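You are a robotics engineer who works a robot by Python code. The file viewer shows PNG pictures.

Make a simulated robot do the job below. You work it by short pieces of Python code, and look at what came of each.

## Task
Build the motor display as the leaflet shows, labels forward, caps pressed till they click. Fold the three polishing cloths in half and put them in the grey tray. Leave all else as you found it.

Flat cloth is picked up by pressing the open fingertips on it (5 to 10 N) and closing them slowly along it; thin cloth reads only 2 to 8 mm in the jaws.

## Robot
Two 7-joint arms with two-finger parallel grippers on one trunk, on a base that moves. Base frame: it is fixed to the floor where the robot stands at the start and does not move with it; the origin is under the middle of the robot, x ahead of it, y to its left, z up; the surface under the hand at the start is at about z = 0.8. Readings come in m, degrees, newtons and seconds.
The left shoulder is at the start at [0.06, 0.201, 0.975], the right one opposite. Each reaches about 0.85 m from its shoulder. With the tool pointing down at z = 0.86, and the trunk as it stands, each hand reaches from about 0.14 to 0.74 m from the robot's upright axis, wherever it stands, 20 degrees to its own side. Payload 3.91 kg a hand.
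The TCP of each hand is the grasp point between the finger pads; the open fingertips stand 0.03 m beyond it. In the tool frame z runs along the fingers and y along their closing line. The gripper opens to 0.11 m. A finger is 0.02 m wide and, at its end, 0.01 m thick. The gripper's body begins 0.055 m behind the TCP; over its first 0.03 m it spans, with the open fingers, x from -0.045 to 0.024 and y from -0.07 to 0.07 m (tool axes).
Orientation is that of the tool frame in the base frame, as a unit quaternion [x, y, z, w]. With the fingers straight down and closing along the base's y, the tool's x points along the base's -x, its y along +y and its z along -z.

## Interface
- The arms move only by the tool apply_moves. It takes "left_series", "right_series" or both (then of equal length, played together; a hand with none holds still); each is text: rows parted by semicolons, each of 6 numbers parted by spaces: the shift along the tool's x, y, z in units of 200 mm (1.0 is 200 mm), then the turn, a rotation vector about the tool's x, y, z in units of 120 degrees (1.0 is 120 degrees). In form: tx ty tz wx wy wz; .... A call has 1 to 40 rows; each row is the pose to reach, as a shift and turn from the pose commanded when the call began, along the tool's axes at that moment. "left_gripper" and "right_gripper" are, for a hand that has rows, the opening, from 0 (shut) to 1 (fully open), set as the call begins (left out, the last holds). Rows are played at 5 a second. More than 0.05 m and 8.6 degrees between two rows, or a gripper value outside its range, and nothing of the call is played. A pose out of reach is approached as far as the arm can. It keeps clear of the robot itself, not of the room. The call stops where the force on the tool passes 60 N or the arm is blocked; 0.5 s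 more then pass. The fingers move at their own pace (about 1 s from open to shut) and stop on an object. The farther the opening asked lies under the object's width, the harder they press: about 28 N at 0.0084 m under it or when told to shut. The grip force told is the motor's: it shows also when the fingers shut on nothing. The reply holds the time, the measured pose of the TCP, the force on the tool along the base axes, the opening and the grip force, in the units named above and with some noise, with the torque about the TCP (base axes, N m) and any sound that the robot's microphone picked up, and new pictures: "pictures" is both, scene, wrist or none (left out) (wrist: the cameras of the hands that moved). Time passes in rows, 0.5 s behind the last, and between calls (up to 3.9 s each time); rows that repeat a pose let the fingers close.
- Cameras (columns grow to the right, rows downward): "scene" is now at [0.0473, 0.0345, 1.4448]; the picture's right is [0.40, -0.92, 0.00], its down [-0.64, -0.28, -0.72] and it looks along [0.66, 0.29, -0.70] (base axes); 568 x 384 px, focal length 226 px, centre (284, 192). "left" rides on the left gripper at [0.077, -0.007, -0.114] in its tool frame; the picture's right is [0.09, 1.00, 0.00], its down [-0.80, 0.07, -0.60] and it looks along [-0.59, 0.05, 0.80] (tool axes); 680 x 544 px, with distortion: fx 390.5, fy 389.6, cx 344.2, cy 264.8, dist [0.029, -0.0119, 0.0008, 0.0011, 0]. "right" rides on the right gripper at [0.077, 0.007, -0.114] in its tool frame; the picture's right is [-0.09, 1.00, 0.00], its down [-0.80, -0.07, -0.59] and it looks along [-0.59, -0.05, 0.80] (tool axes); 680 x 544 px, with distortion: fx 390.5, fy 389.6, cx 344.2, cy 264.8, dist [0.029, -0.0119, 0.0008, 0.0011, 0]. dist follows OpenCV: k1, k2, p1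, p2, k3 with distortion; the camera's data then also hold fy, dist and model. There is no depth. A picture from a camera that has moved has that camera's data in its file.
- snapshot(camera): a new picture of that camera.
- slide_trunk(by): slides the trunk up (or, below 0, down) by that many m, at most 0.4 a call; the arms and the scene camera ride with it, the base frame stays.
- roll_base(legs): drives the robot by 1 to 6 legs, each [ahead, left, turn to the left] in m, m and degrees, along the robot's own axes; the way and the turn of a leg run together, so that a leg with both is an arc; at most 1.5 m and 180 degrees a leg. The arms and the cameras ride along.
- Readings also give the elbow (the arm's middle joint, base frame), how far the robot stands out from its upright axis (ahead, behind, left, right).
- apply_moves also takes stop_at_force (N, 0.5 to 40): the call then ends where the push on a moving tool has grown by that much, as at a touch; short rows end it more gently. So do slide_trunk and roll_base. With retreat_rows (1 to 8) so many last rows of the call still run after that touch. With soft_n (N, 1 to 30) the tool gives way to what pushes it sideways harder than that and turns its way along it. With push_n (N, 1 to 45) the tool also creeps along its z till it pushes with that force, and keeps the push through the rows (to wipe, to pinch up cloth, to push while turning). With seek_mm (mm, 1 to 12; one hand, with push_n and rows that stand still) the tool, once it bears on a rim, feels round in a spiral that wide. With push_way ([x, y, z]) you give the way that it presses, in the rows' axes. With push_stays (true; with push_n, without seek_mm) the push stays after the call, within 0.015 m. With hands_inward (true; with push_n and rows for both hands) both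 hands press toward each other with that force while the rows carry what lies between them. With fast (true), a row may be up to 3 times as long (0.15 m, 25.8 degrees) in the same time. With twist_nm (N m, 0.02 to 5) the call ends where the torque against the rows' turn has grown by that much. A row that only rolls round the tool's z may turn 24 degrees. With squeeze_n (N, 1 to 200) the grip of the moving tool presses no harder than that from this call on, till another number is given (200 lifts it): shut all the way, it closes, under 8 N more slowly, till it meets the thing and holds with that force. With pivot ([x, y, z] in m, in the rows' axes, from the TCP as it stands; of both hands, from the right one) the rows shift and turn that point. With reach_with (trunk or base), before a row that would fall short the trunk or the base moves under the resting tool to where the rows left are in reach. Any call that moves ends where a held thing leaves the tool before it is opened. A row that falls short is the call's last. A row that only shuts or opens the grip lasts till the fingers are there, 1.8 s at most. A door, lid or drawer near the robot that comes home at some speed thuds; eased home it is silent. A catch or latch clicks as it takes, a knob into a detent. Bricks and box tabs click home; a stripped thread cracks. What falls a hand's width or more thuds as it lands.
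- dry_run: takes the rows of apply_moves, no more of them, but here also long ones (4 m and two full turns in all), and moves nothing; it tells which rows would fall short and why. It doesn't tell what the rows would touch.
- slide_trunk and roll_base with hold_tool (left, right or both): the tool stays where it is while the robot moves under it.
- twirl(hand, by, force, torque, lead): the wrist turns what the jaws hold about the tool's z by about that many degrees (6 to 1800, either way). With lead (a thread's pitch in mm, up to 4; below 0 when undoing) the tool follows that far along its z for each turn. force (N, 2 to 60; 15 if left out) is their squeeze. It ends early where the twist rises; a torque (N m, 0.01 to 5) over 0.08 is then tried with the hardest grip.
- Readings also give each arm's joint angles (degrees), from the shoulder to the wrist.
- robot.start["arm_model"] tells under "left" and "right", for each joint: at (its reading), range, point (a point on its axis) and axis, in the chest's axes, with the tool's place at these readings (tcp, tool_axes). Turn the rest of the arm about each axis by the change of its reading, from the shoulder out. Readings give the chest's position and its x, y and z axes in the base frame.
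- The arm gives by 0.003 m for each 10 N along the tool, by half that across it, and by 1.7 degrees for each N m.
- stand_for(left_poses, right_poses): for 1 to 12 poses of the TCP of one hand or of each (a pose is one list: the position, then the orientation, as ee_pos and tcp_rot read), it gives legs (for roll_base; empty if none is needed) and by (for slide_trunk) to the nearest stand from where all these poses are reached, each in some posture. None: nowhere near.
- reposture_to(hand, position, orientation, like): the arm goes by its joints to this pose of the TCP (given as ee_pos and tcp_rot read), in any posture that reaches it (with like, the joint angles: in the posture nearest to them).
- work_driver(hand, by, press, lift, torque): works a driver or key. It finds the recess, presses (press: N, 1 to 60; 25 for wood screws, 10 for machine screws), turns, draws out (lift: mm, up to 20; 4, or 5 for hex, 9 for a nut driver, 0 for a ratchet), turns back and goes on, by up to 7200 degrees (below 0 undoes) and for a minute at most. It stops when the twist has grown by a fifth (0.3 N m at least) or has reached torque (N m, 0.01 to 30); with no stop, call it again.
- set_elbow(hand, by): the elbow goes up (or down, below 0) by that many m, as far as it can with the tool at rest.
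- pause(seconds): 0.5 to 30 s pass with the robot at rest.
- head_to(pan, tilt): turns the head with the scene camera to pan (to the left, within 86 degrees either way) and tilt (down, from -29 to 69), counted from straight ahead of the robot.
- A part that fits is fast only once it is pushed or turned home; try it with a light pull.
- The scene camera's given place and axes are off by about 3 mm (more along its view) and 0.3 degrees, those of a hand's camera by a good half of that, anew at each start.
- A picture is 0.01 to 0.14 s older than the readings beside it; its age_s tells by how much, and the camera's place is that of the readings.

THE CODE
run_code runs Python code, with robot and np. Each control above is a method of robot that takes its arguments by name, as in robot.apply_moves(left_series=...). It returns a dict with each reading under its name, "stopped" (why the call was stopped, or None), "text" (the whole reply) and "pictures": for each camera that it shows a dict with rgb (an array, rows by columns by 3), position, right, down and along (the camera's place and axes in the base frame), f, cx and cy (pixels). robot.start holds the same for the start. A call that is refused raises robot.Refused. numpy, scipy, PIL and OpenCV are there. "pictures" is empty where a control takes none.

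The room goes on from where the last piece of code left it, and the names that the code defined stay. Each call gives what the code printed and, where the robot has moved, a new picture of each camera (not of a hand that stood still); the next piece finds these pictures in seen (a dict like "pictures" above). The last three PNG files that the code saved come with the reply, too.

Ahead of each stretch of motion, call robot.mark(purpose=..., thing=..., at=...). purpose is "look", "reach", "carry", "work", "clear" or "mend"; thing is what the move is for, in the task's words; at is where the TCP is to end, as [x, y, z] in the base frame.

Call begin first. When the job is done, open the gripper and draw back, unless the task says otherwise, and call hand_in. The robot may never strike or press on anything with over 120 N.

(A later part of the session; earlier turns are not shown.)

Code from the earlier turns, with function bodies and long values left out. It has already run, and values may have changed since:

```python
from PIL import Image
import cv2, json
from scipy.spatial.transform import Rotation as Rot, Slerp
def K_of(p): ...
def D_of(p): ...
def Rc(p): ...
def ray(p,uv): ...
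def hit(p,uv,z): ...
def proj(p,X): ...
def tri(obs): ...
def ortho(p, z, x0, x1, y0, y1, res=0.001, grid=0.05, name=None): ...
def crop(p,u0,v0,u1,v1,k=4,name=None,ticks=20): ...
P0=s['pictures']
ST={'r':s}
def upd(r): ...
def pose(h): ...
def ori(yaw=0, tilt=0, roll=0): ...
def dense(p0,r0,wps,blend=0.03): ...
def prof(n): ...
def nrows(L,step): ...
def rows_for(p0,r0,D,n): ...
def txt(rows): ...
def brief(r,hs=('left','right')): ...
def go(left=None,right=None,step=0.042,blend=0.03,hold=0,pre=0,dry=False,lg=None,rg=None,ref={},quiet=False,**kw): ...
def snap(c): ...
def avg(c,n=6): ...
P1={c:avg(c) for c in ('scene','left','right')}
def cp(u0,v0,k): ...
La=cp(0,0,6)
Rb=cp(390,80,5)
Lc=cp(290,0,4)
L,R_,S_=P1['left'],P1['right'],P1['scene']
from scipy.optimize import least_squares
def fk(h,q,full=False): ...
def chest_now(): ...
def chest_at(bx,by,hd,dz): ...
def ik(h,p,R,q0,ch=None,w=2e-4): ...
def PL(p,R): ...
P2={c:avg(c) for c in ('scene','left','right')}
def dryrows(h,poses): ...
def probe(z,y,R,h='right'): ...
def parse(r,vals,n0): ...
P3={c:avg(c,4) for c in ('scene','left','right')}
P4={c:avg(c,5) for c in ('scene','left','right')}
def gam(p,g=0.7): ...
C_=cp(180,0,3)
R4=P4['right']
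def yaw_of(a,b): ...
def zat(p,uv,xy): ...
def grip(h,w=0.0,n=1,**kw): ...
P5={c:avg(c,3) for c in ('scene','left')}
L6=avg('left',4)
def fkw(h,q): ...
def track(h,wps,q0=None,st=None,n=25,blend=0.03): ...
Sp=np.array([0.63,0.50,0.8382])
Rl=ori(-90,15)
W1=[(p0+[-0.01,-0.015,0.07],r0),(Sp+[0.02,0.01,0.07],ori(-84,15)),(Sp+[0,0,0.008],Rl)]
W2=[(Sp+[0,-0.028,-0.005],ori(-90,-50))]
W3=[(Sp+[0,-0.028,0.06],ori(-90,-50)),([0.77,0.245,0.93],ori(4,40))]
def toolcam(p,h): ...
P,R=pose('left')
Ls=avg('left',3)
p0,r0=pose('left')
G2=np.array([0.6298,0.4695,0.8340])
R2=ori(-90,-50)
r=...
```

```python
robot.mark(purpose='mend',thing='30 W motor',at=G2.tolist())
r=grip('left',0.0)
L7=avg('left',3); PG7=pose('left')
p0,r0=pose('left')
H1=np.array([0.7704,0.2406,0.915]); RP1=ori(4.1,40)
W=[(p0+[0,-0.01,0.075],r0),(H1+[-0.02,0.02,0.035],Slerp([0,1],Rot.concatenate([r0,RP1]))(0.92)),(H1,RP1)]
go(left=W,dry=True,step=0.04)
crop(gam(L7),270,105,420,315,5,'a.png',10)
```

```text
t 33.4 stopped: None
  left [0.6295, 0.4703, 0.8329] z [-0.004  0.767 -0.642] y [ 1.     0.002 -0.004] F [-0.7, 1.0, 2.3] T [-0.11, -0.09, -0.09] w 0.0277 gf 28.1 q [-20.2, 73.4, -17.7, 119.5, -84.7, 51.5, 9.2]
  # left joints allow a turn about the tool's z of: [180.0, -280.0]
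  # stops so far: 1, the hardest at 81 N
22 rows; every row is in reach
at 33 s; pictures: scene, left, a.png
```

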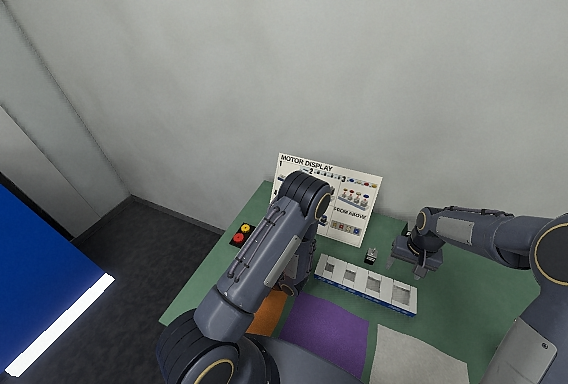

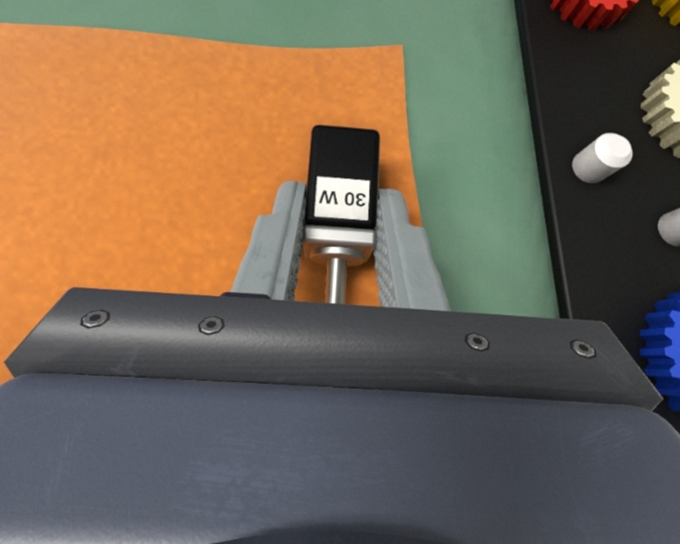

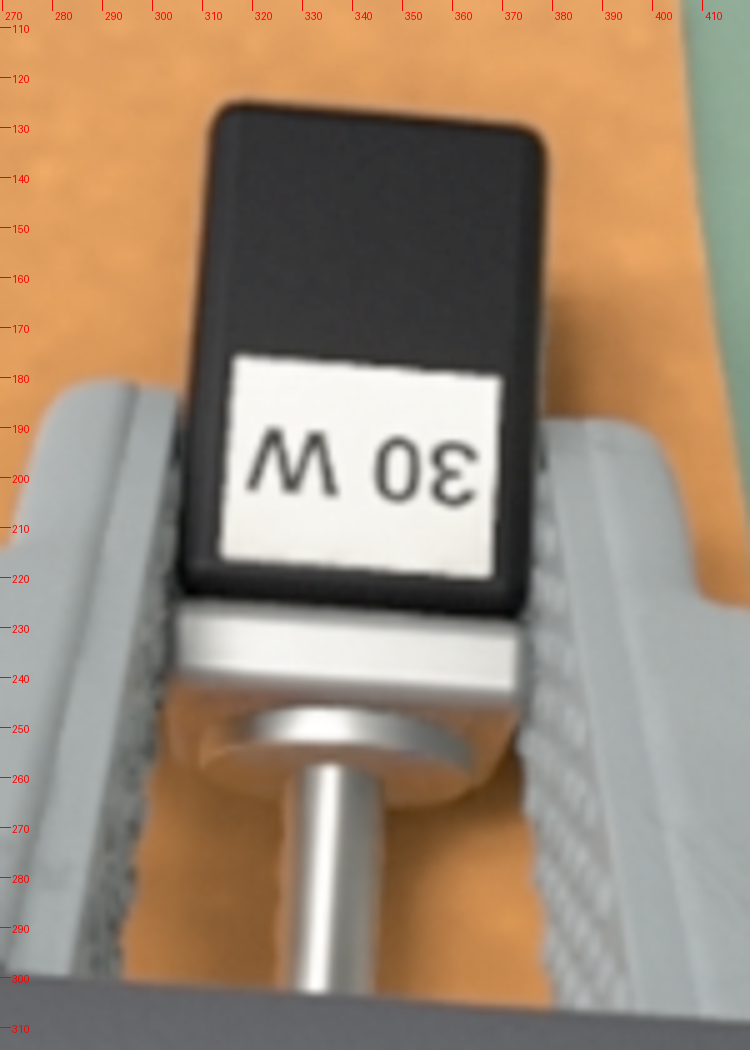

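```python
robot.mark(purpose='carry',thing='30 W motor',at=H1.tolist())
r=go(left=W,step=0.04)
```

```text
t 38.3 stopped: None
  left [0.7706, 0.2405, 0.9162] z [ 0.642  0.043 -0.766] y [-0.07   0.998 -0.002] F [0.5, 0.5, -1.2] T [-0.05, 0.12, -0.02] w 0.0277 gf 27.9 q [-27.3, 55.8, -2.7, 121.6, -131.2, 40.8, 149.9]
  # left joints allow a turn about the tool's z of: [360.0, -100.0]
  # stops so far: 1, the hardest at 81 N
at 38 s; pictures: scene, left
```

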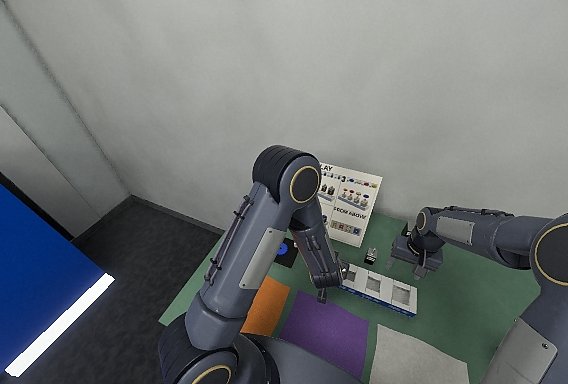

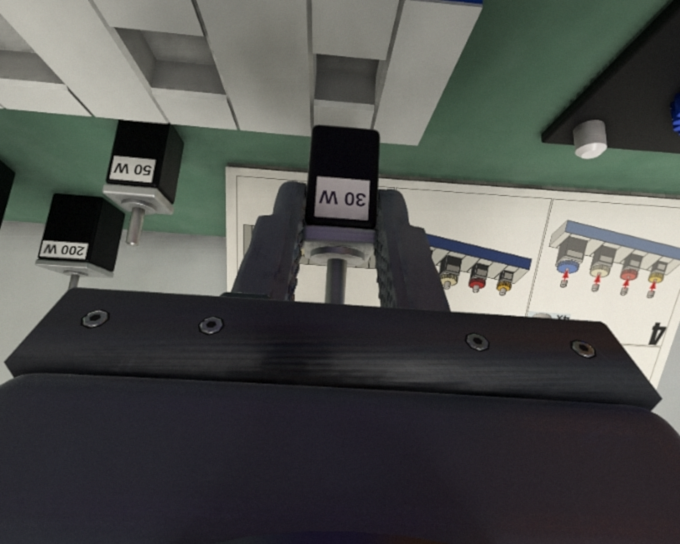

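```python
CAL={'left':np.array([0,0.0025,0.]),'right':np.array([0,0.,0.])}
def fix(p,h,R=None):
    R=R if R is not None else pose(h)[1]
    q=dict(p); q['position']=np.array(p['position'])+R.apply(CAL[h]); return q
def cam(h,n=4): return fix(avg(h,n),h)
L8=cam('left'); PG8=pose('left')
crop(gam(L8),280,0,430,150,8,'a.png',10)
R8=avg('right',4)
crop(gam(R8),200,160,480,270,5,'b.png',10)
P,R=pose('right'); w=ST['r']['right_grip_width']/2
for pt in ([0.01,0,0.03],[0.01,w,0.03],[0.01,-w,0.03],[-0.01,w,0.03],[-0.01,-w,0.03]): print(pt,proj(R8,P+R.apply(pt)))
ortho(gam(L8),0.834,0.735,0.845,0.12,0.30,0.00015,0.01,'c.png')
```

```text
[0.01, 0, 0.03] [[338.4894 185.4378]]
[0.01, 0.03495, 0.03] [[426.64   178.0379]]
[0.01, -0.03495, 0.03] [[252.5114 192.4743]]
[-0.01, 0.03495, 0.03] [[424.8704 221.8568]]
[-0.01, -0.03495, 0.03] [[263.0382 234.2871]]
at 38 s; pictures: a.png, b.png, c.png
```

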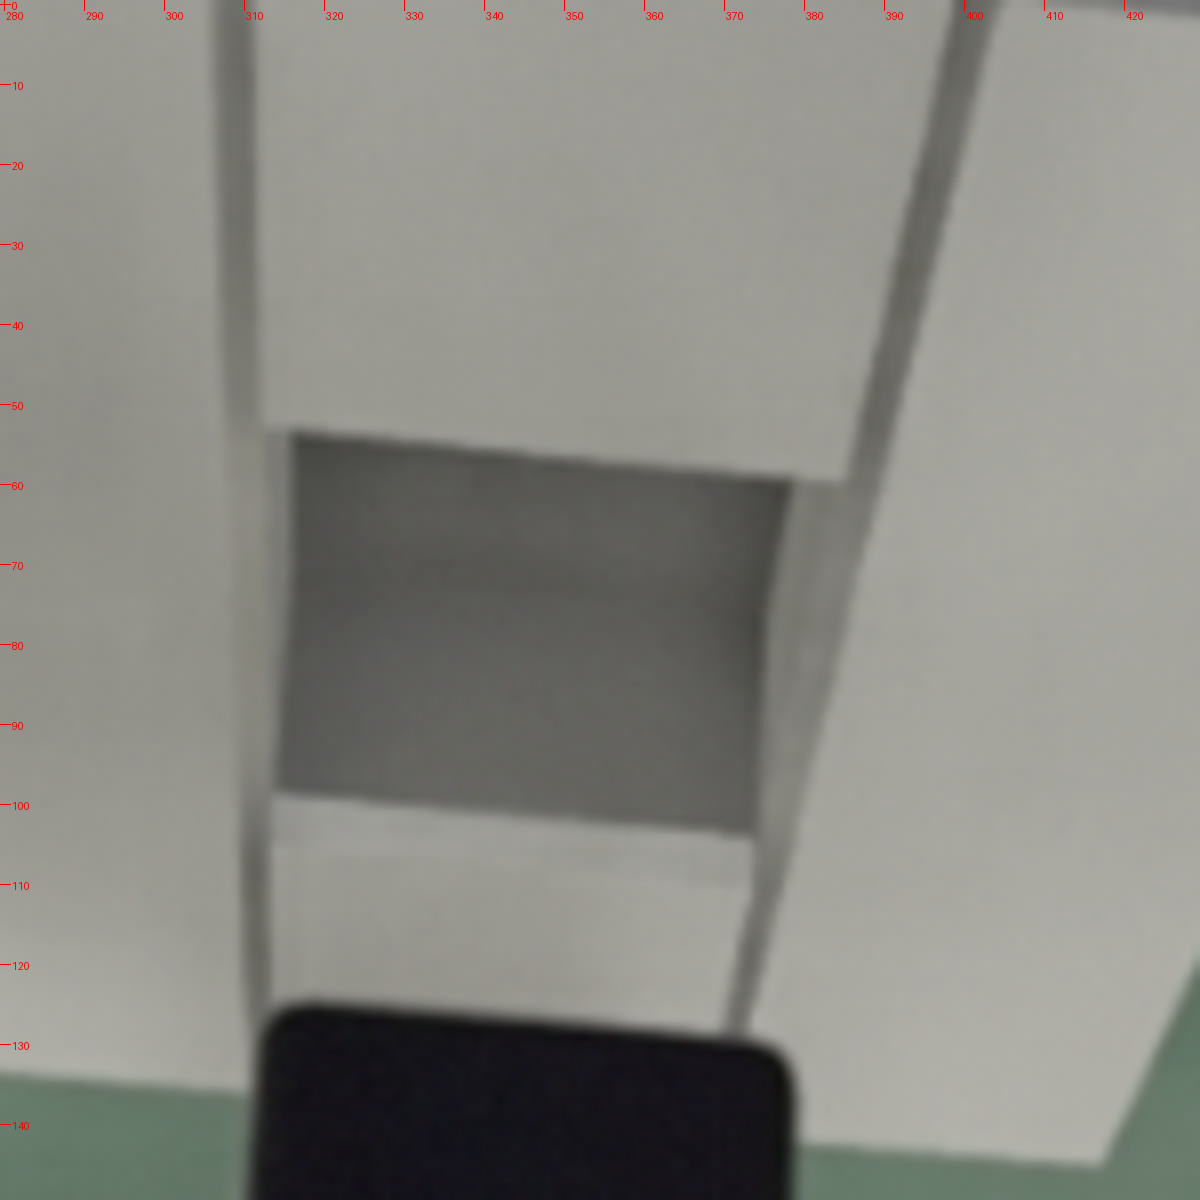

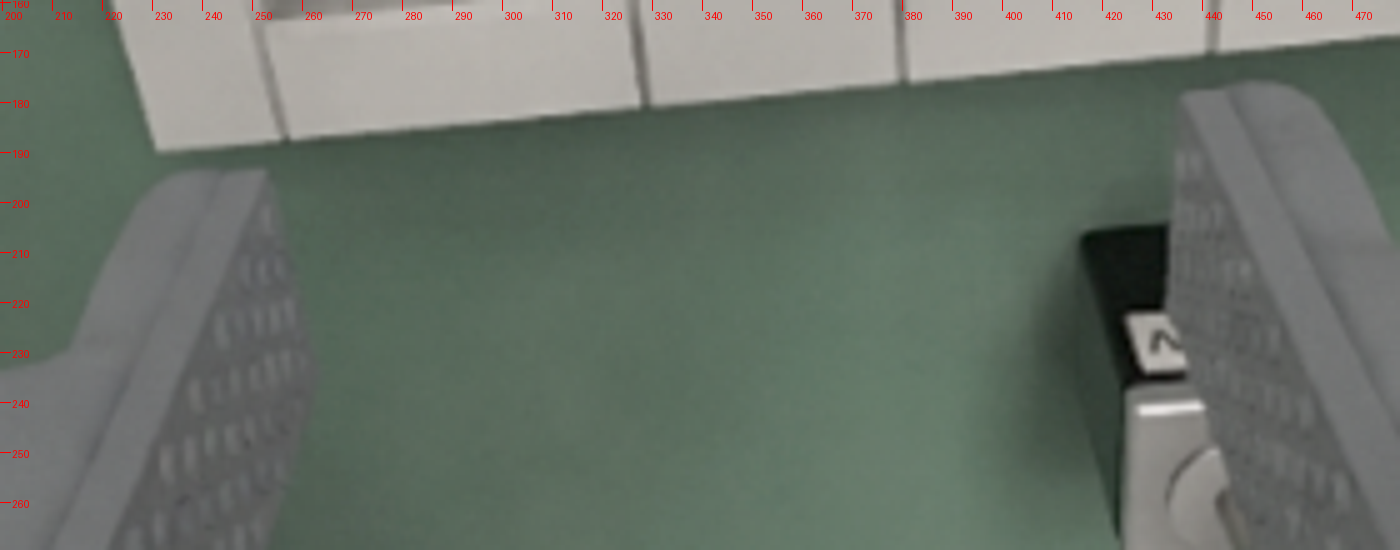

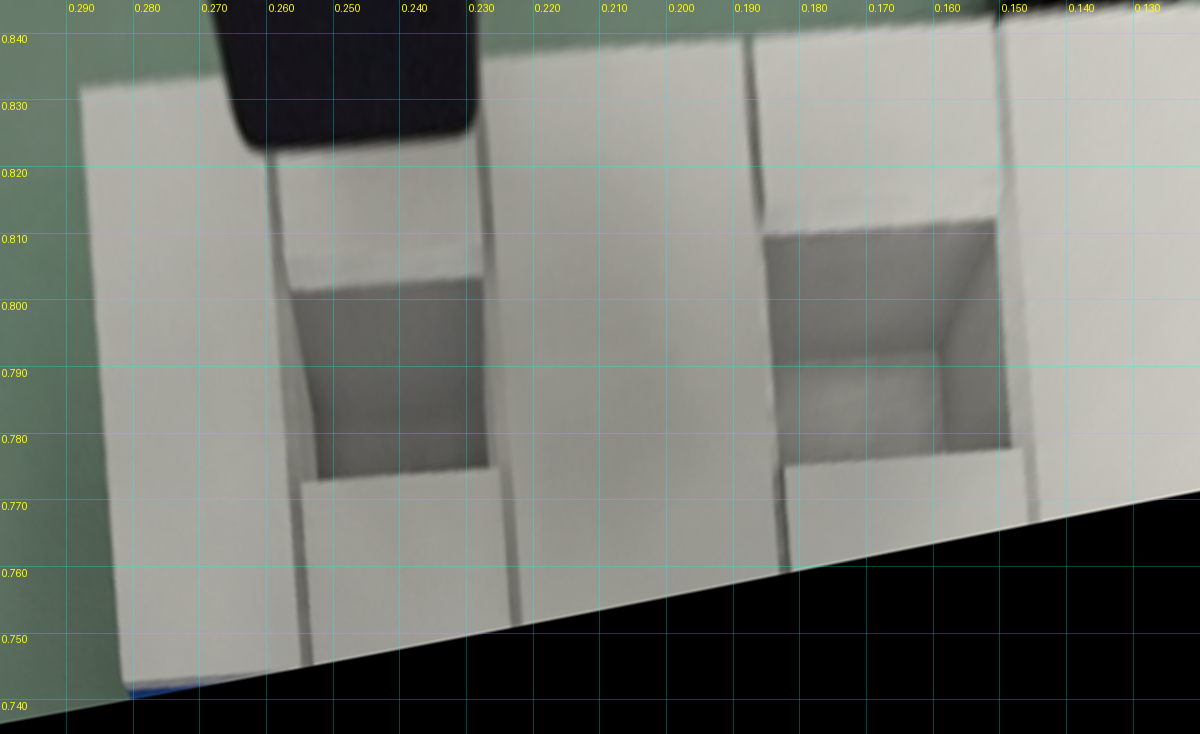

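```python
A8=cp(280,0,8)
P,R=PG8
for d in (0.003,0.004):
    n=np.array([np.cos(np.radians(4.1)),np.sin(np.radians(4.1)),0]); q=[]
    for uv in (A8(262,997),A8(797,1042)):
        dd=ray(L8,uv)[0];o=L8['position'];t=((P+n*d-o)@n)/(dd@n); q.append(o+t*dd)
    print(d,q,np.linalg.norm(q[0]-q[1]),(q[0]+q[1])/2+0.014*n)
T1=np.array([0.7726,0.2404,0.866])
robot.mark(purpose='carry',thing='30 W motor',at=T1.tolist())
r=go(left=[(T1+[0,0,0.028],RP1),(T1,RP1)],step=0.012,blend=0.005,stop_at_force=5)
```

```text
0.003 [array([0.7745, 0.2277, 0.8665]), array([0.7727, 0.2538, 0.8663])] 0.026157394365310928 [0.7876 0.2418 0.8664]
0.004 [array([0.7755, 0.2277, 0.8658]), array([0.7736, 0.254 , 0.8656])] 0.026350252465025602 [0.7885 0.2419 0.8657]
t 41.1 stopped: stopped in row 6 (left hand): the force on the tool changed by as much as was asked; the commanded pose now lies on the row's line, as far along as the tool got
  left [0.7726, 0.2408, 0.8684] z [ 0.642  0.043 -0.766] y [-0.07   0.998 -0.002] F [0.4, -0.7, -0.8] T [-0.08, 0.08, -0.03] w 0.0277 gf 27.9 q [-20.8, 64.4, 0.9, 118.4, -137.6, 46.8, 152.5]
  # left joints allow a turn about the tool's z of: [360.0, -90.0]
  # stops so far: 1, the hardest at 81 N
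  # stopped in row 6 (left hand): the force on the tool changed by as much as was asked; the commanded pose now lies on the row's line, as far along as the tool got
at 41 s; pictures: scene, left
```

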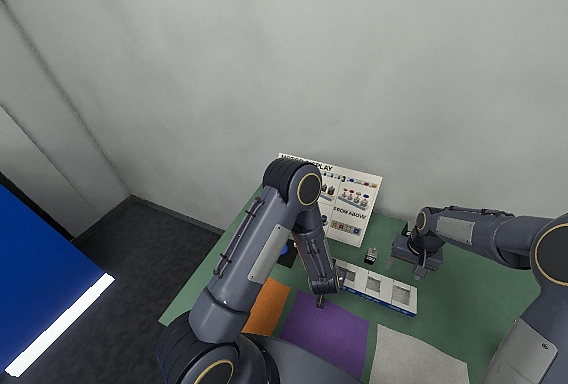

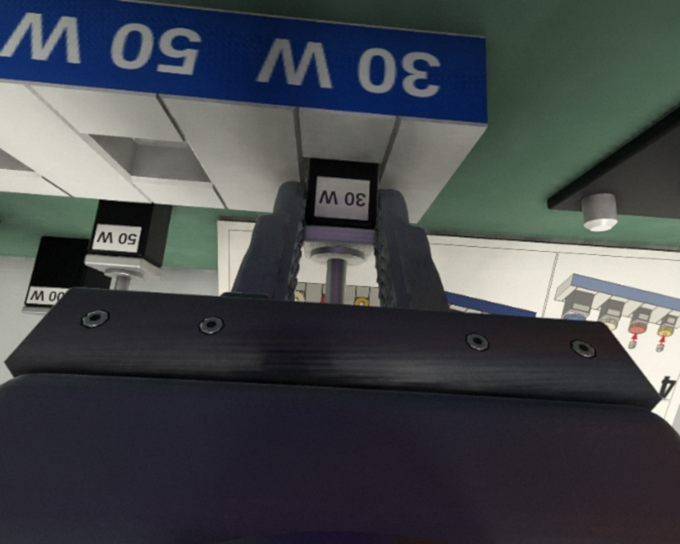

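```python
L9=cam('left'); PG9=pose('left')
def sheet(items,k,name,cols=None):
    ims=[crop(p,u0,v0,u1,v1,k,ticks=10) for p,u0,v0,u1,v1 in items]
    cols=cols or len(ims); w=max(i.width for i in ims);hh=max(i.height for i in ims)
    o=Image.new('RGB',(w*cols,hh*((len(ims)+cols-1)//cols)))
    for i,im in enumerate(ims): o.paste(im,((i%cols)*w,(i//cols)*hh))
    o.save(name)
sheet([(P3['left'],170,165,220,245),(P3['left'],455,180,505,260),(P3['right'],175,180,225,260),(P3['right'],470,160,520,240)],7,'a.png')
def screw(p,u,v):
    g=p['rgb'].astype(float).mean(2); best=None
    for it in range(1):
        T=cv2.getRectSubPix(g.astype(np.float32),(31,25),(u,v))
        res=[]
        for du in np.arange(-3,3.01,.25):
            for dv in np.arange(-3,3.01,.25):
                a=cv2.getRectSubPix(g.astype(np.float32),(11,9),(u+du,v+dv))
                yy,xx=np.mgrid[-4:5,-5:6]; w=np.exp(-(xx**2/2/2.5**2+yy**2/2/2.0**2))
                res.append(((a*w).sum(),u+du,v+dv))
    return min(res)[1:]
sheet([(gam(P3['left']),u-20,v-15,u+20,v+15) for u,v in ((94,318),(210,325),(477,342),(583,349))]+[(gam(P3['right']),u-20,v-15,u+20,v+15) for u,v in ((84,359),(196,353),(481,335),(605,328))],8,'b.png',4)
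```

```text
at 41 s; pictures: a.png, b.png
```

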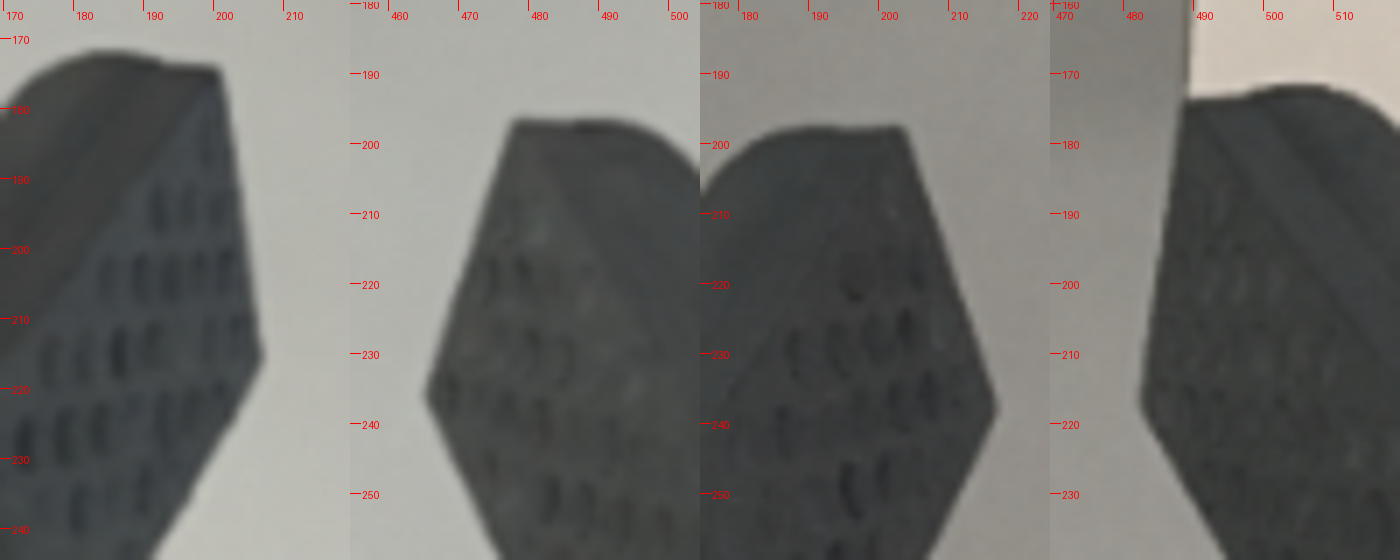

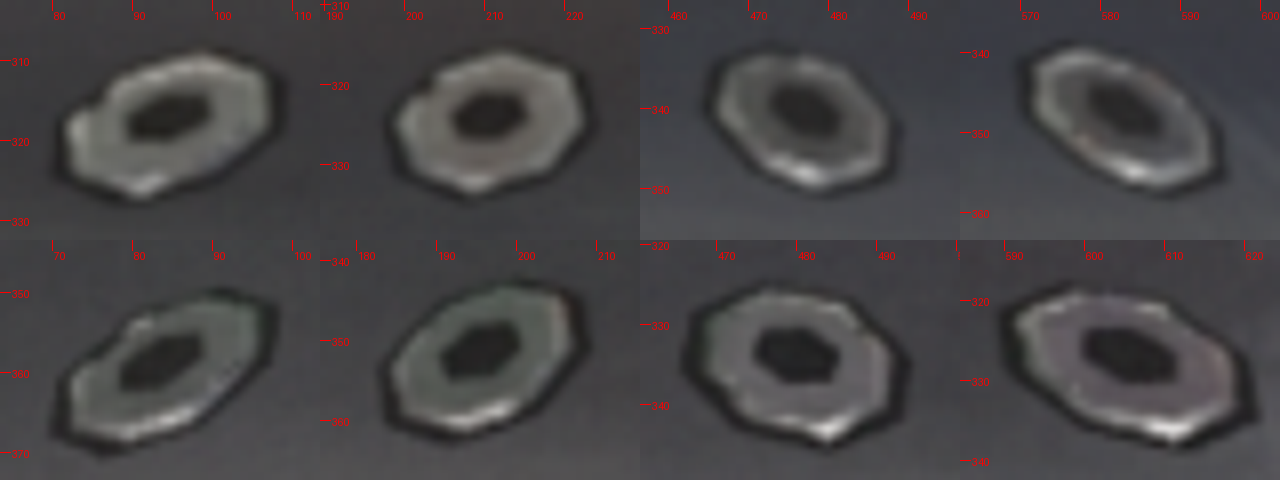

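```python
# nominal camera in the tool frame, from the arm at rest
def cam_in_tool(p,P,R):
    return R.inv().apply(np.array(p['position'])-P), R.inv().as_matrix()@Rc(p)
NOM={}
NOM['left']=cam_in_tool(avg('left',1),*pose('left')); NOM['right']=cam_in_tool(avg('right',1),*pose('right'))
print(NOM)
NOM={h:(np.array([0.077,-0.007 if h=='left' else 0.007,-0.114]) if 0 else v[0],v[1]) for h,v in NOM.items()}
def fixc(p,x):
    # x: shift and turn in the camera's own axes
    q=dict(p); M=Rc(p); q['position']=np.array(p['position'])+M@x[:3]
    M2=M@Rot.from_rotvec(x[3:]).as_matrix(); q['right'],q['down'],q['along']=M2.T; return q
def toolpic(h):
    q=dict(P3[h]); q['position']=NOM[h][0]; q['right'],q['down'],q['along']=NOM[h][1].T; return q
OB={'left':np.array([(200.93,174.07),(207.2,215.5),(477.8,196.6),(465.07,236.2),(94.5,317.1),(210.75,324.0),(477.1,340.4),(583.1,347.4)]),
'right':np.array([(203.6,197.5),(217.4,237.9),(488.6,173.8),(482.2,217.1),(83.6,358.9),(195.6,351.4),(480.1,333.9),(605.4,326.9)])}
def gpts(g):
    xf,z,w,sx,sz,y1,y2=g
    return np.array([[xf,-w,z],[-xf,-w,z],[xf,w,z],[-xf,w,z],[sx,-y2,sz],[sx,-y1,sz],[sx,y1,sz],[sx,y2,sz]])
g0=np.array([0.0097,0.0297,0.0549,0.024,-0.06,0.027,0.05]); gs=np.array([0.0005,0.0007,0.0002,0.01,0.02,0.02,0.02])
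cs=np.array([0.002,0.002,0.005,0.004,0.004,0.004])
def fg(x):
    o=[]
    for i,h in enumerate(('left','right')):
        o+=list(((proj(fixc(toolpic(h),x[6*i:6*i+6]),gpts(x[12:19]))-OB[h])/0.3).ravel()); o+=list(x[6*i:6*i+6]/cs)
    return np.r_[o,(x[12:19]-g0)/gs]
o=least_squares(fg,np.r_[np.zeros(12),g0],x_scale=1e-3); XG=o.x
print(XG[:6]*1000,XG[6:12]*1000,XG[12:]*1000,np.round(o.fun,1))
print(np.sqrt(np.diag(np.linalg.inv(o.jac.T@o.jac)))*1000)
crop(gam(L9),290,20,510,180,6,'a.png',10)
```

```text
{'left': (array([ 0.0766, -0.0073, -0.1148]), array([[ 0.0884, -0.802 , -0.5908],
       [ 0.9961,  0.071 ,  0.0527],
       [-0.0003, -0.5931,  0.8052]])), 'right': (array([ 0.0769,  0.0083, -0.1147]), array([[-0.089 , -0.8011, -0.592 ],
       [ 0.9961, -0.0716, -0.0527],
       [-0.0001, -0.5944,  0.8042]]))}
[ 2.0983  0.0356  1.0367 -1.7681  0.3419 -0.2814] [-1.8784 -0.5239  5.7151  0.769   0.1952  0.4288] [  9.3705  29.5618  54.9412  23.1635 -63.0849  24.7667  45.1094] [ 0.9 -0.5 -0.5  1.9 -0.2 -0.  -0.3 -1.4 -0.3 -0.2  0.2 -0.6  0.6  0.4 -0.4  0.6  1.   0.   0.2 -0.4  0.1 -0.1  0.2  0.2 -0.7 -0.5 -0.2 -0.   0.8  0.4  0.
  0.   0.1  0.2 -0.3  0.   0.  -0.2 -0.9 -0.3  1.1  0.2  0.   0.1 -0.7 -0.2  0.2 -0.1 -0.2 -0.1 -0.2]
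[0.2078 0.5629 0.7885 2.6765 1.2573 0.6464 0.2393 0.555  0.7754 2.6761 1.4065 0.6209 0.0589 0.6662 0.1967 1.0528 1.2065 0.4969 0.9011]
at 41 s; pictures: a.png
```

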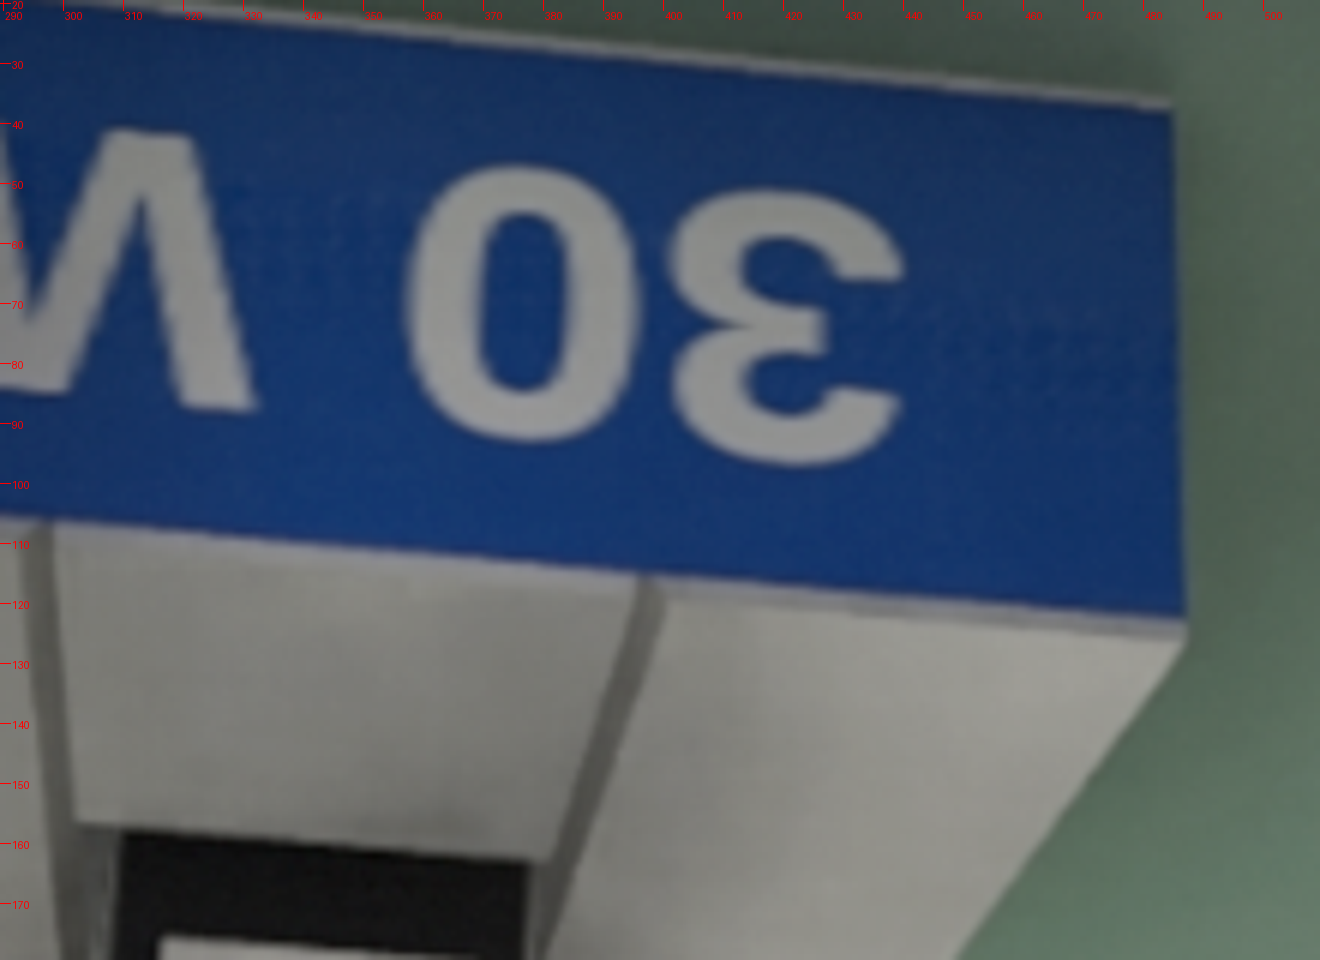

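```python
XC={'left':XG[:6],'right':XG[6:12]}
def unfix(p,R): 
    q=dict(p); q['position']=np.array(p['position'])-R.apply(CAL['left']); return q
L8r=unfix(L8,PG8[1]);L9r=unfix(L9,PG9[1])
def cam(h,n=4): return fixc(avg(h,n),XC[h])
F=lambda p,h: fixc(p,XC[h])
l1,r1,l2,r2,r4,l8,l9=F(L,'left'),F(R_,'right'),F(P2['left'],'left'),F(P2['right'],'right'),F(R4,'right'),F(L8r,'left'),F(L9r,'left')
A9=cp(290,20,6)
for n,obs in [('p2 br',[(r4,C_(965,378)),(l1,La(385,312)),(r1,Rb(1105,342))]),('p2 bl',[(r4,C_(1123,362)),(l1,La(608,325)),(r1,Rb(1240,335))]),
   ('p1 br',[(r4,C_(1326,328)),(l1,La(862,326)),(l8,A8(272,792))]),('p1 bl',[(r4,C_(1466,314)),(l1,La(1053,336)),(l8,A8(757,838))]),
   ('base fr',[(r4,C_(35,181)),(r1,Rb(420,225))]),('base br',[(r4,C_(151,569)),(r1,Rb(315,442))]),
   ('base bl',[(l1,La(1295,483)),(l8,A8(1104,1167))]),('base fl',[(l1,La(1072,30)),(l9,A9(1188,636))]),
   ('50 fr',[(l1,La(347,707)),(r1,Rb(778,570))]),('50 fl',[(l1,La(520,715)),(r1,Rb(888,565))]),('200 fr',[(l1,La(230,1102)),(r1,Rb(190,848))]),('200 fl',[(l1,La(420,1105)),(r1,Rb(322,843))]),('200 tip',[(l1,La(376,1250)),(r1,Rb(251,940))])]:
    print(n,*tri(obs))
print('base fl bottom',hit(l9,A9(1172,98),0.8),hit(l9,A9(1188,636),0.834))
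a=ortho(r4,0.834,0.73,0.87,-0.08,0.29,0.00025,0.02); b=ortho(gam(l8),0.834,0.73,0.87,-0.08,0.29,0.00025,0.02)
Image.fromarray(np.vstack([np.array(a),np.array(b)])).save('a.png')
crop(gam(l8),0,110,200,290,6,'b.png',10)
```

```text
p2 br [0.8162 0.1472 0.8312] [0.0014 0.0014 0.0007]
p2 bl [0.814  0.1829 0.8309] [0.0015 0.0016 0.0005]
p1 br [0.8074 0.2264 0.8317] [0.0017 0.0012 0.0009]
p1 bl [0.8056 0.2564 0.8313] [0.0018 0.0013 0.0007]
base fr [ 0.7678 -0.0585  0.8313] [0.0002 0.0002]
base br [ 0.8575 -0.0527  0.8321] [0.0008 0.0008]
base bl [0.8335 0.2882 0.8343] [0.0005 0.0005]
base fl [0.7442 0.2816 0.8332] [0.0003 0.0003]
50 fr [0.8955 0.0971 0.8565] [0.002 0.002]
50 fl [0.8935 0.1299 0.8563] [0.0017 0.0017]
200 fr [ 1.0672 -0.0358  0.8761] [0.0019 0.0019]
200 fl [1.0632 0.0134 0.8756] [0.0006 0.0006]
200 tip [ 1.0911 -0.009   0.9055] [0.002 0.002]
base fl bottom [0.7437 0.2813 0.8   ] [0.7426 0.2809 0.834 ]
at 41 s; pictures: a.png, b.png
```

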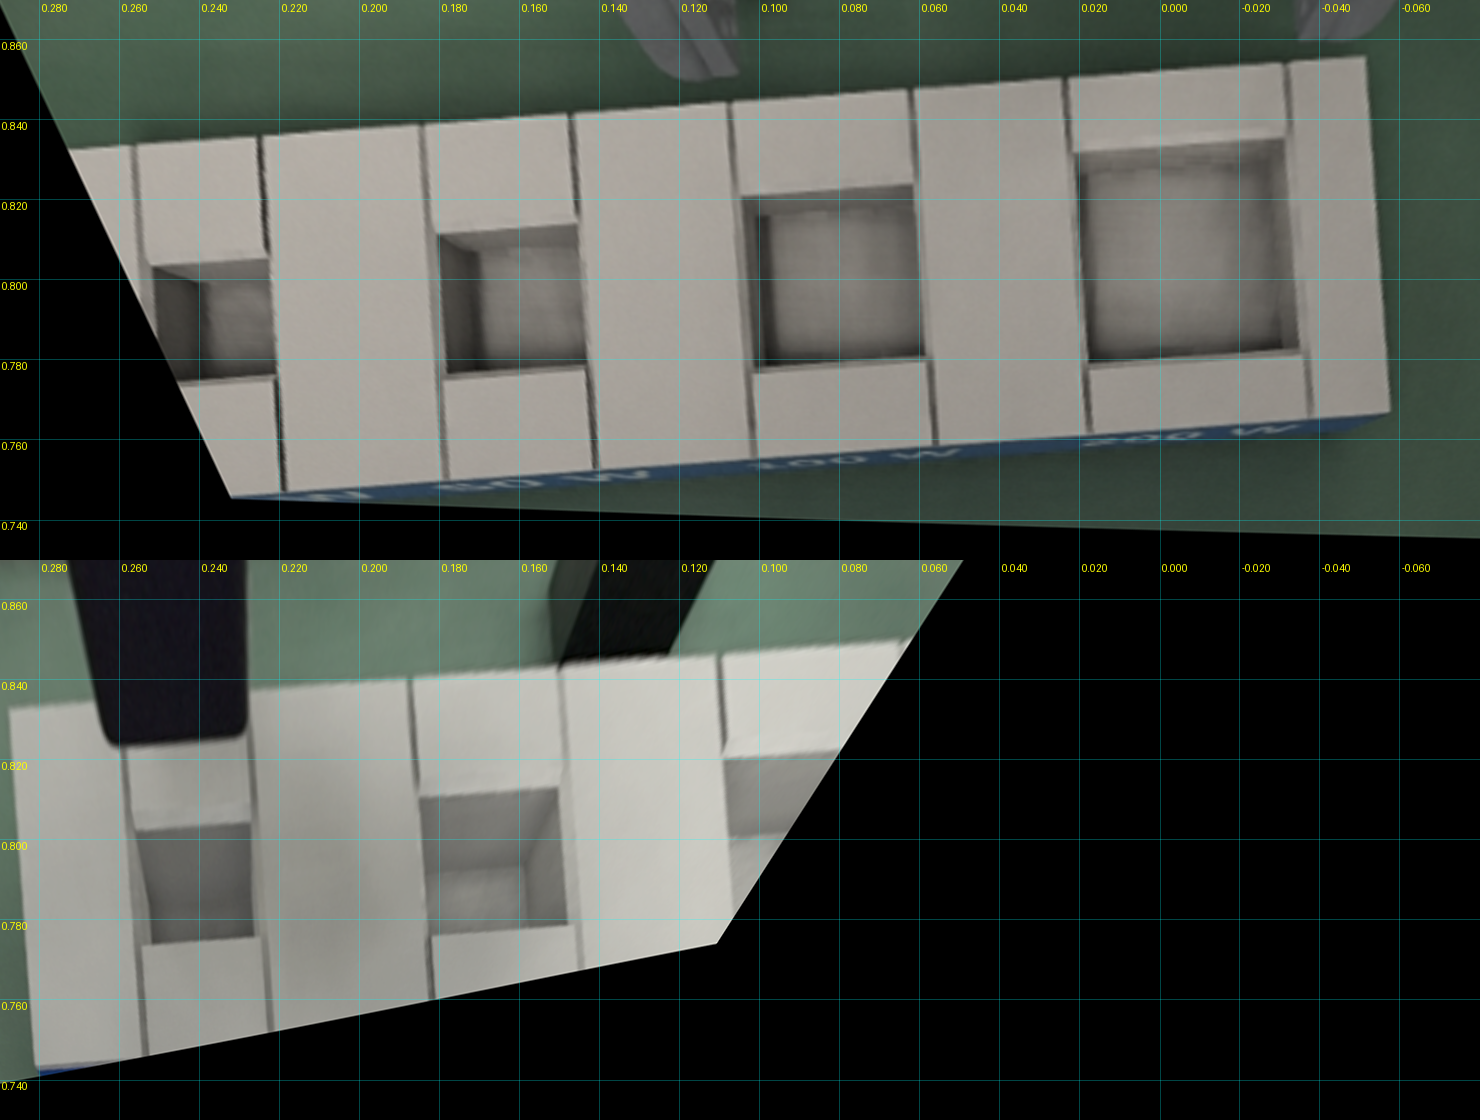

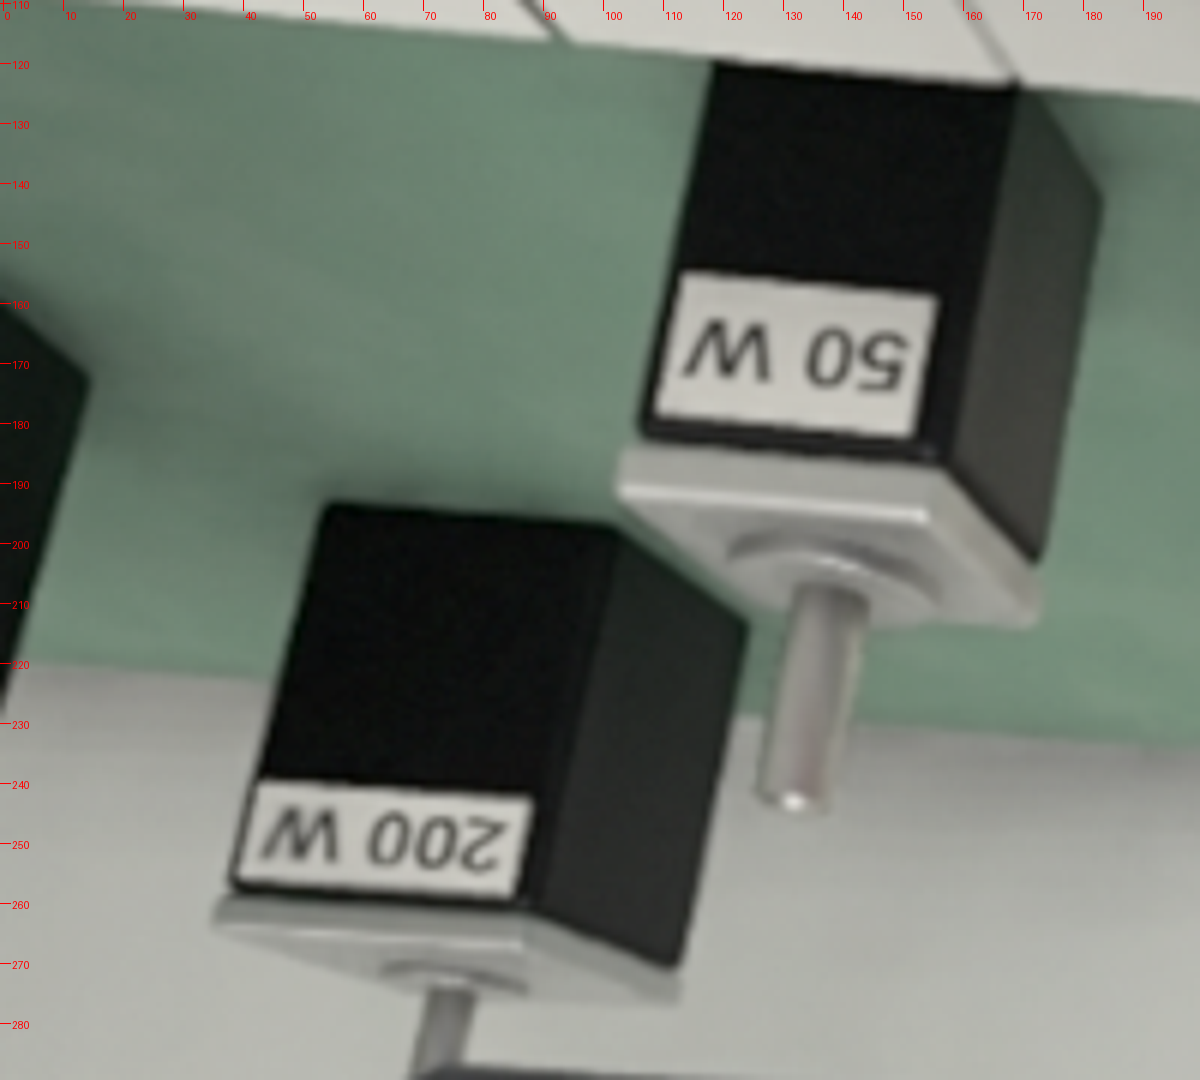

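```python
prs={'left':[(P0['left'],[0.4021,0.4104,1.0258]),(P1['left'],[0.5987,0.4185,1.0602]),(P2['left'],[0.5991,0.4193,1.1693]),(P3['left'],[0.8832,0.6226,1.2295]),(P4['left'],[0.8887,0.6242,0.9209]),(P5['left'],[0.9286,0.647,0.8572]),(L6,[0.8944,0.7137,0.8857]),(L7,PG7[0]),(L8r,PG8[0]),(L9r,PG9[0])],
'right':[(P0['right'],[0.4451,0.0268,1.0745]),(P1['right'],[0.5185,-0.2409,1.0797]),(P2['right'],[0.5194,-0.2409,1.1881]),(P3['right'],[0.8449,-0.0408,1.2478]),(P4['right'],[0.8012,0.0395,1.0001]),(R8,[0.8014,0.0394,0.999]),(avg('right',1),pose('right')[0])]}
for h in prs:
    a=np.array([NOM[h][1]@(Rc(p).T@(np.array(p['position'])-np.array(t))) for p,t in prs[h]]); print(h,a*1000,a.mean(0)*1000)
print([snap('right')['position'] for i in range(3)],R4['position'],R8['position'])
print(robot.snapshot(camera='right').keys())
```

```text
left [[  76.9817   -7.2398 -114.909 ]
 [  76.6893   -7.3656 -114.8275]
 [  76.6758   -7.2774 -114.7227]
 [  76.8075   -7.2187 -114.7853]
 [  76.8662   -7.0907 -114.8806]
 [  76.7806   -7.1834 -114.8858]
 [  76.5726   -7.3562 -114.8796]
 [  76.7848   -6.9003 -115.2404]
 [  76.7191   -7.1989 -114.8065]
 [  76.6176   -7.2853 -114.8492]] [  76.7495   -7.2116 -114.8787]
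right [[  77.0396    8.0214 -114.5036]
 [  76.9058    8.0324 -114.4467]
 [  76.763     8.1866 -114.5923]
 [  76.683     8.04   -114.4255]
 [  77.0331    7.9647 -114.681 ]
 [  77.04      7.2638 -114.3841]
 [  76.9015    8.2604 -114.6851]] [  76.9094    7.9671 -114.5312]
[array([0.7241, 0.0424, 1.1132]), array([0.7241, 0.0424, 1.1132]), array([0.7241, 0.0424, 1.1132])] [0.7236 0.0434 1.1146] [0.7238 0.0425 1.1132]
dict_keys(['stopped', 'text', 'taken', 'pictures'])
at 41 s; pictures: none, as the robot has not moved
```

```python
NOM['left']=(np.array([0.07675,-0.00723,-0.11485]),NOM['left'][1]); NOM['right']=(np.array([0.0769,0.00805,-0.11453]),NOM['right'][1])
o=least_squares(fg,XG,x_scale=1e-3); XG=o.x; XC={'left':XG[:6],'right':XG[6:12]}; print(XG*1000)
r8=F(R8,'right'); l8=F(L8r,'left'); r9=cam('right')
a=ortho(r9,0.8335,0.73,0.87,-0.08,0.29,0.00025,0.02); b=ortho(gam(l8),0.8335,0.73,0.87,-0.08,0.29,0.00025,0.02)
Image.fromarray(np.vstack([np.array(a),np.array(b)])).save('a.png')
Image.fromarray(r9['rgb']).save('b.png')
```

```text
[  2.0389   0.1286   1.1314  -1.8188   0.3229  -0.2835  -1.6598  -0.4658   5.593    0.7188   0.2192   0.4297   9.3706  29.5733  54.9405  23.1829 -63.085
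  24.7592  45.0959]
at 41 s; pictures: a.png, b.png
```

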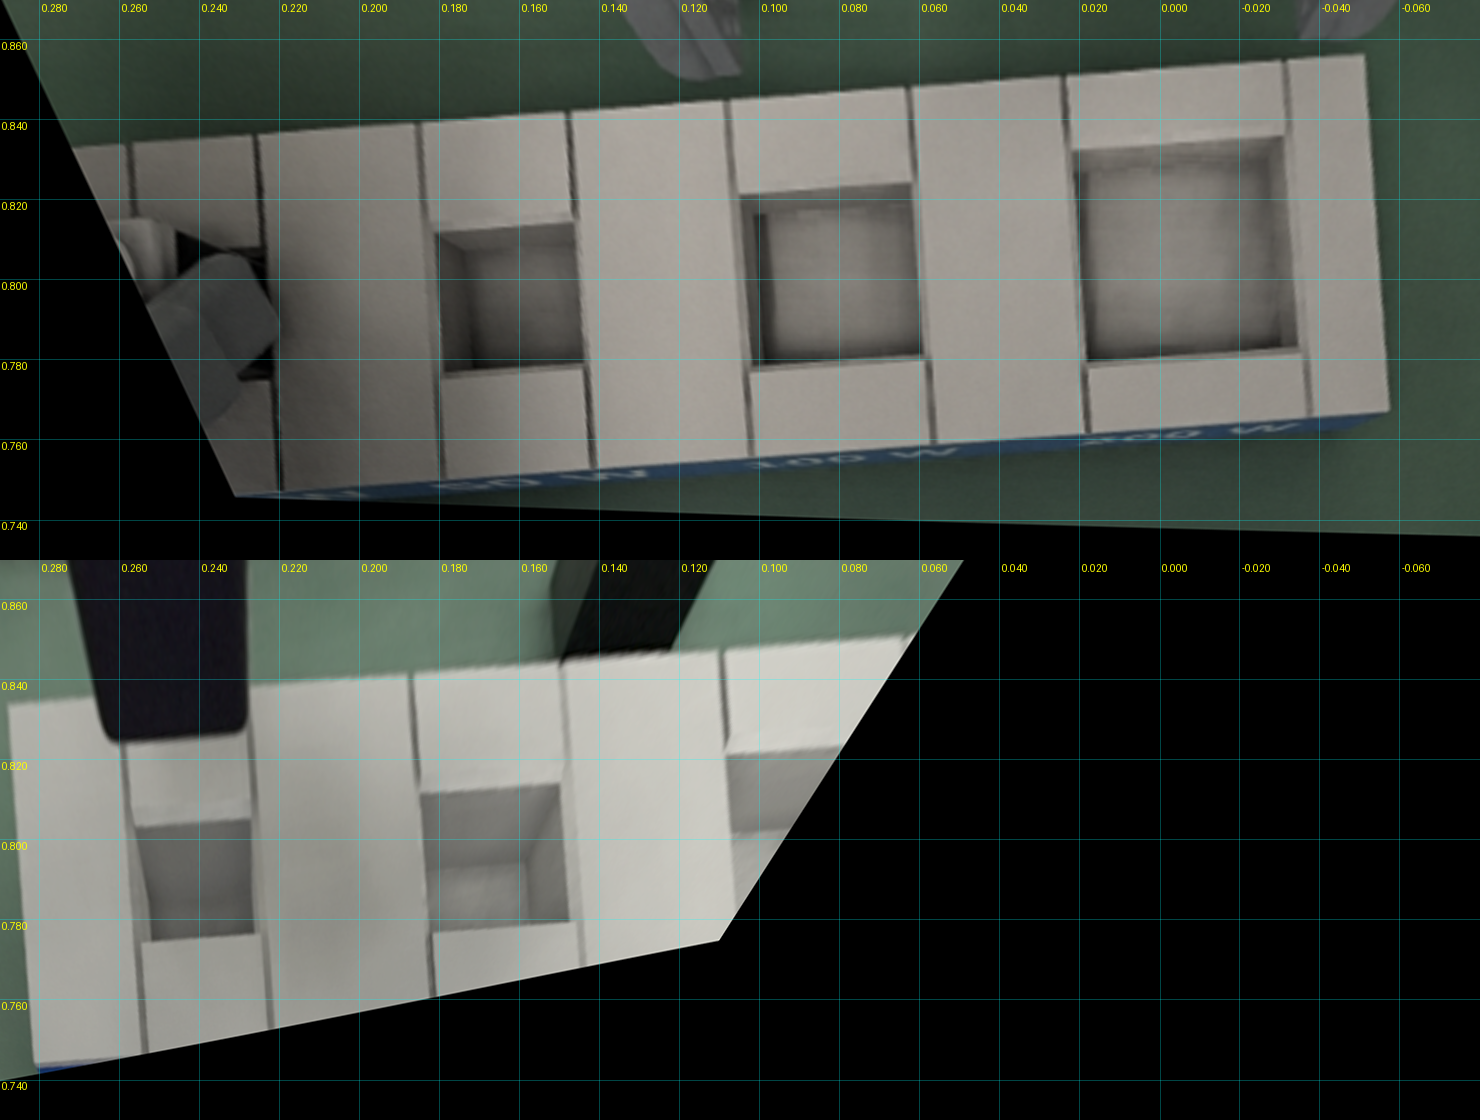

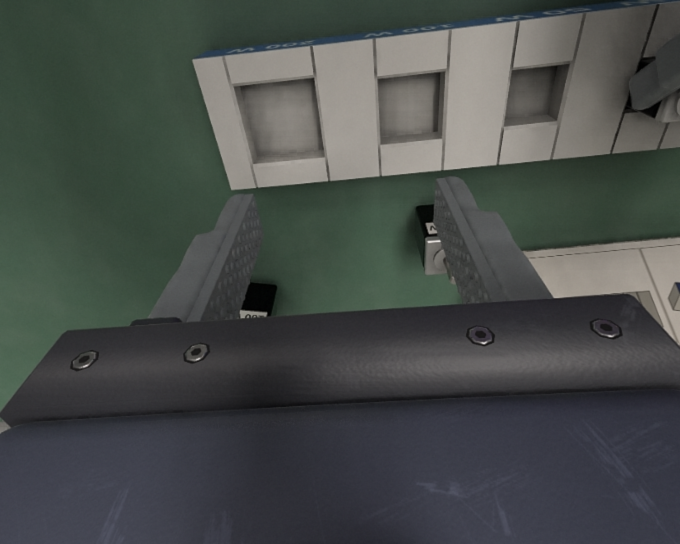

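```python
l1=F(L,'left')
GE={n:hit(l1,Lc(*uv),0.815) for n,uv in dict(yellow=(1035,319),red=(1168,153),cream=(775,273),blue=(320,196)).items()}
CP=[hit(l1,Lc(*uv),0.822) for uv in ((122,322),(497,334),(557,216),(733,100))]
print(GE,CP)
p0,r0=pose('left'); zt=r0.apply([0,0,1])
LW=[(p0-0.05*zt+[0,0,0.015],r0),([0.74,0.30,0.99],ori(4,8)),([0.78,0.54,0.95],ori(4,0))]
print(track('left',LW,n=14).round(0))
RW=[([0.90,0.105,0.985],ori(4,0)),([0.907,0.114,0.93],ori(4,0))]
go(LW,RW,dry=True)
```

```text
{'yellow': array([0.8115, 0.6282, 0.815 ]), 'red': array([0.7564, 0.6256, 0.815 ]), 'cream': array([0.8035, 0.5574, 0.815 ]), 'blue': array([0.7923, 0.4418, 0.815 ])} [array([0.8352, 0.3951, 0.822 ]), array([0.8261, 0.493 , 0.822 ]), array([0.7832, 0.4968, 0.822 ]), array([0.7461, 0.524 , 0.822 ])]
[[ -21.   64.    1.  118. -138.   46.  152.    0.]
 [ -23.   58.    2.  124. -134.   46.  151.    0.]
 [ -25.   52.    2.  126. -127.   42.  146.    0.]
 [ -26.   46.   -1.  125. -115.   31.  132.    0.]
 [ -22.   41.    1.  123.  -93.   27.  107.    0.]
 [ -12.   38.   10.  119.  -72.   32.   82.    0.]
 [  -4.   37.   17.  115.  -58.   39.   66.    0.]
 [   2.   36.   20.  113.  -52.   43.   56.    0.]
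 [   7.   35.   20.  111.  -50.   44.   48.    0.]
 [  13.   35.   20.  109.  -49.   44.   40.    0.]
 [  18.   36.   20.  106.  -47.   46.   33.    0.]
 [  23.   37.   21.  102.  -45.   47.   26.    0.]
 [  27.   38.   21.   98.  -44.   49.   19.    0.]
 [  31.   40.   21.   92.  -43.   52.   13.    0.]]
13 rows; every row is in reach
at 41 s; pictures: scene
```

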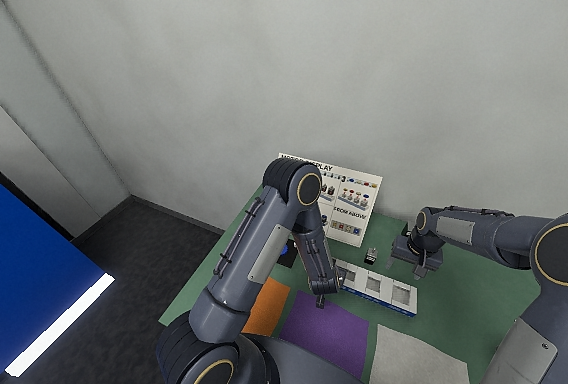

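```python
LW=[(p0-0.05*zt+[0,0,0.015],r0),([0.74,0.30,0.99],ori(4,8)),([0.775,0.56,0.96],ori(4,0))]
robot.mark(purpose='clear',thing='30 W motor',at=[0.775,0.56,0.96])
r=go(LW,RW,lg=0.065,rg=0.075,pre=2,step=0.035)
```

```text
t 46.0 stopped: None
  left [0.7731, 0.5608, 0.9597] z [ 0.006  0.002 -1.   ] y [-0.074  0.997  0.002] F [0.4, 0.6, 0.1] T [-0.09, 0.05, -0.01] w 0.0646 gf 0.2 q [27.9, 37.1, 12.7, 92.6, -35.9, 49.8, 5.7]
  right [0.9065, 0.1153, 0.9302] z [-0.002 -0.004 -1.   ] y [-0.068  0.998 -0.004] F [0.1, -0.2, 0.2] T [0.01, 0.01, 0.01] w 0.0749 gf 0.0 q [-20.4, 63.6, -17.6, 68.4, -5.1, 53.4, 14.7]
  # left joints allow a turn about the tool's z of: [190.0, -230.0]
  # right joints allow a turn about the tool's z of: [190.0, -210.0]
  # stops so far: 1, the hardest at 81 N
at 46 s; pictures: scene, right, left
```

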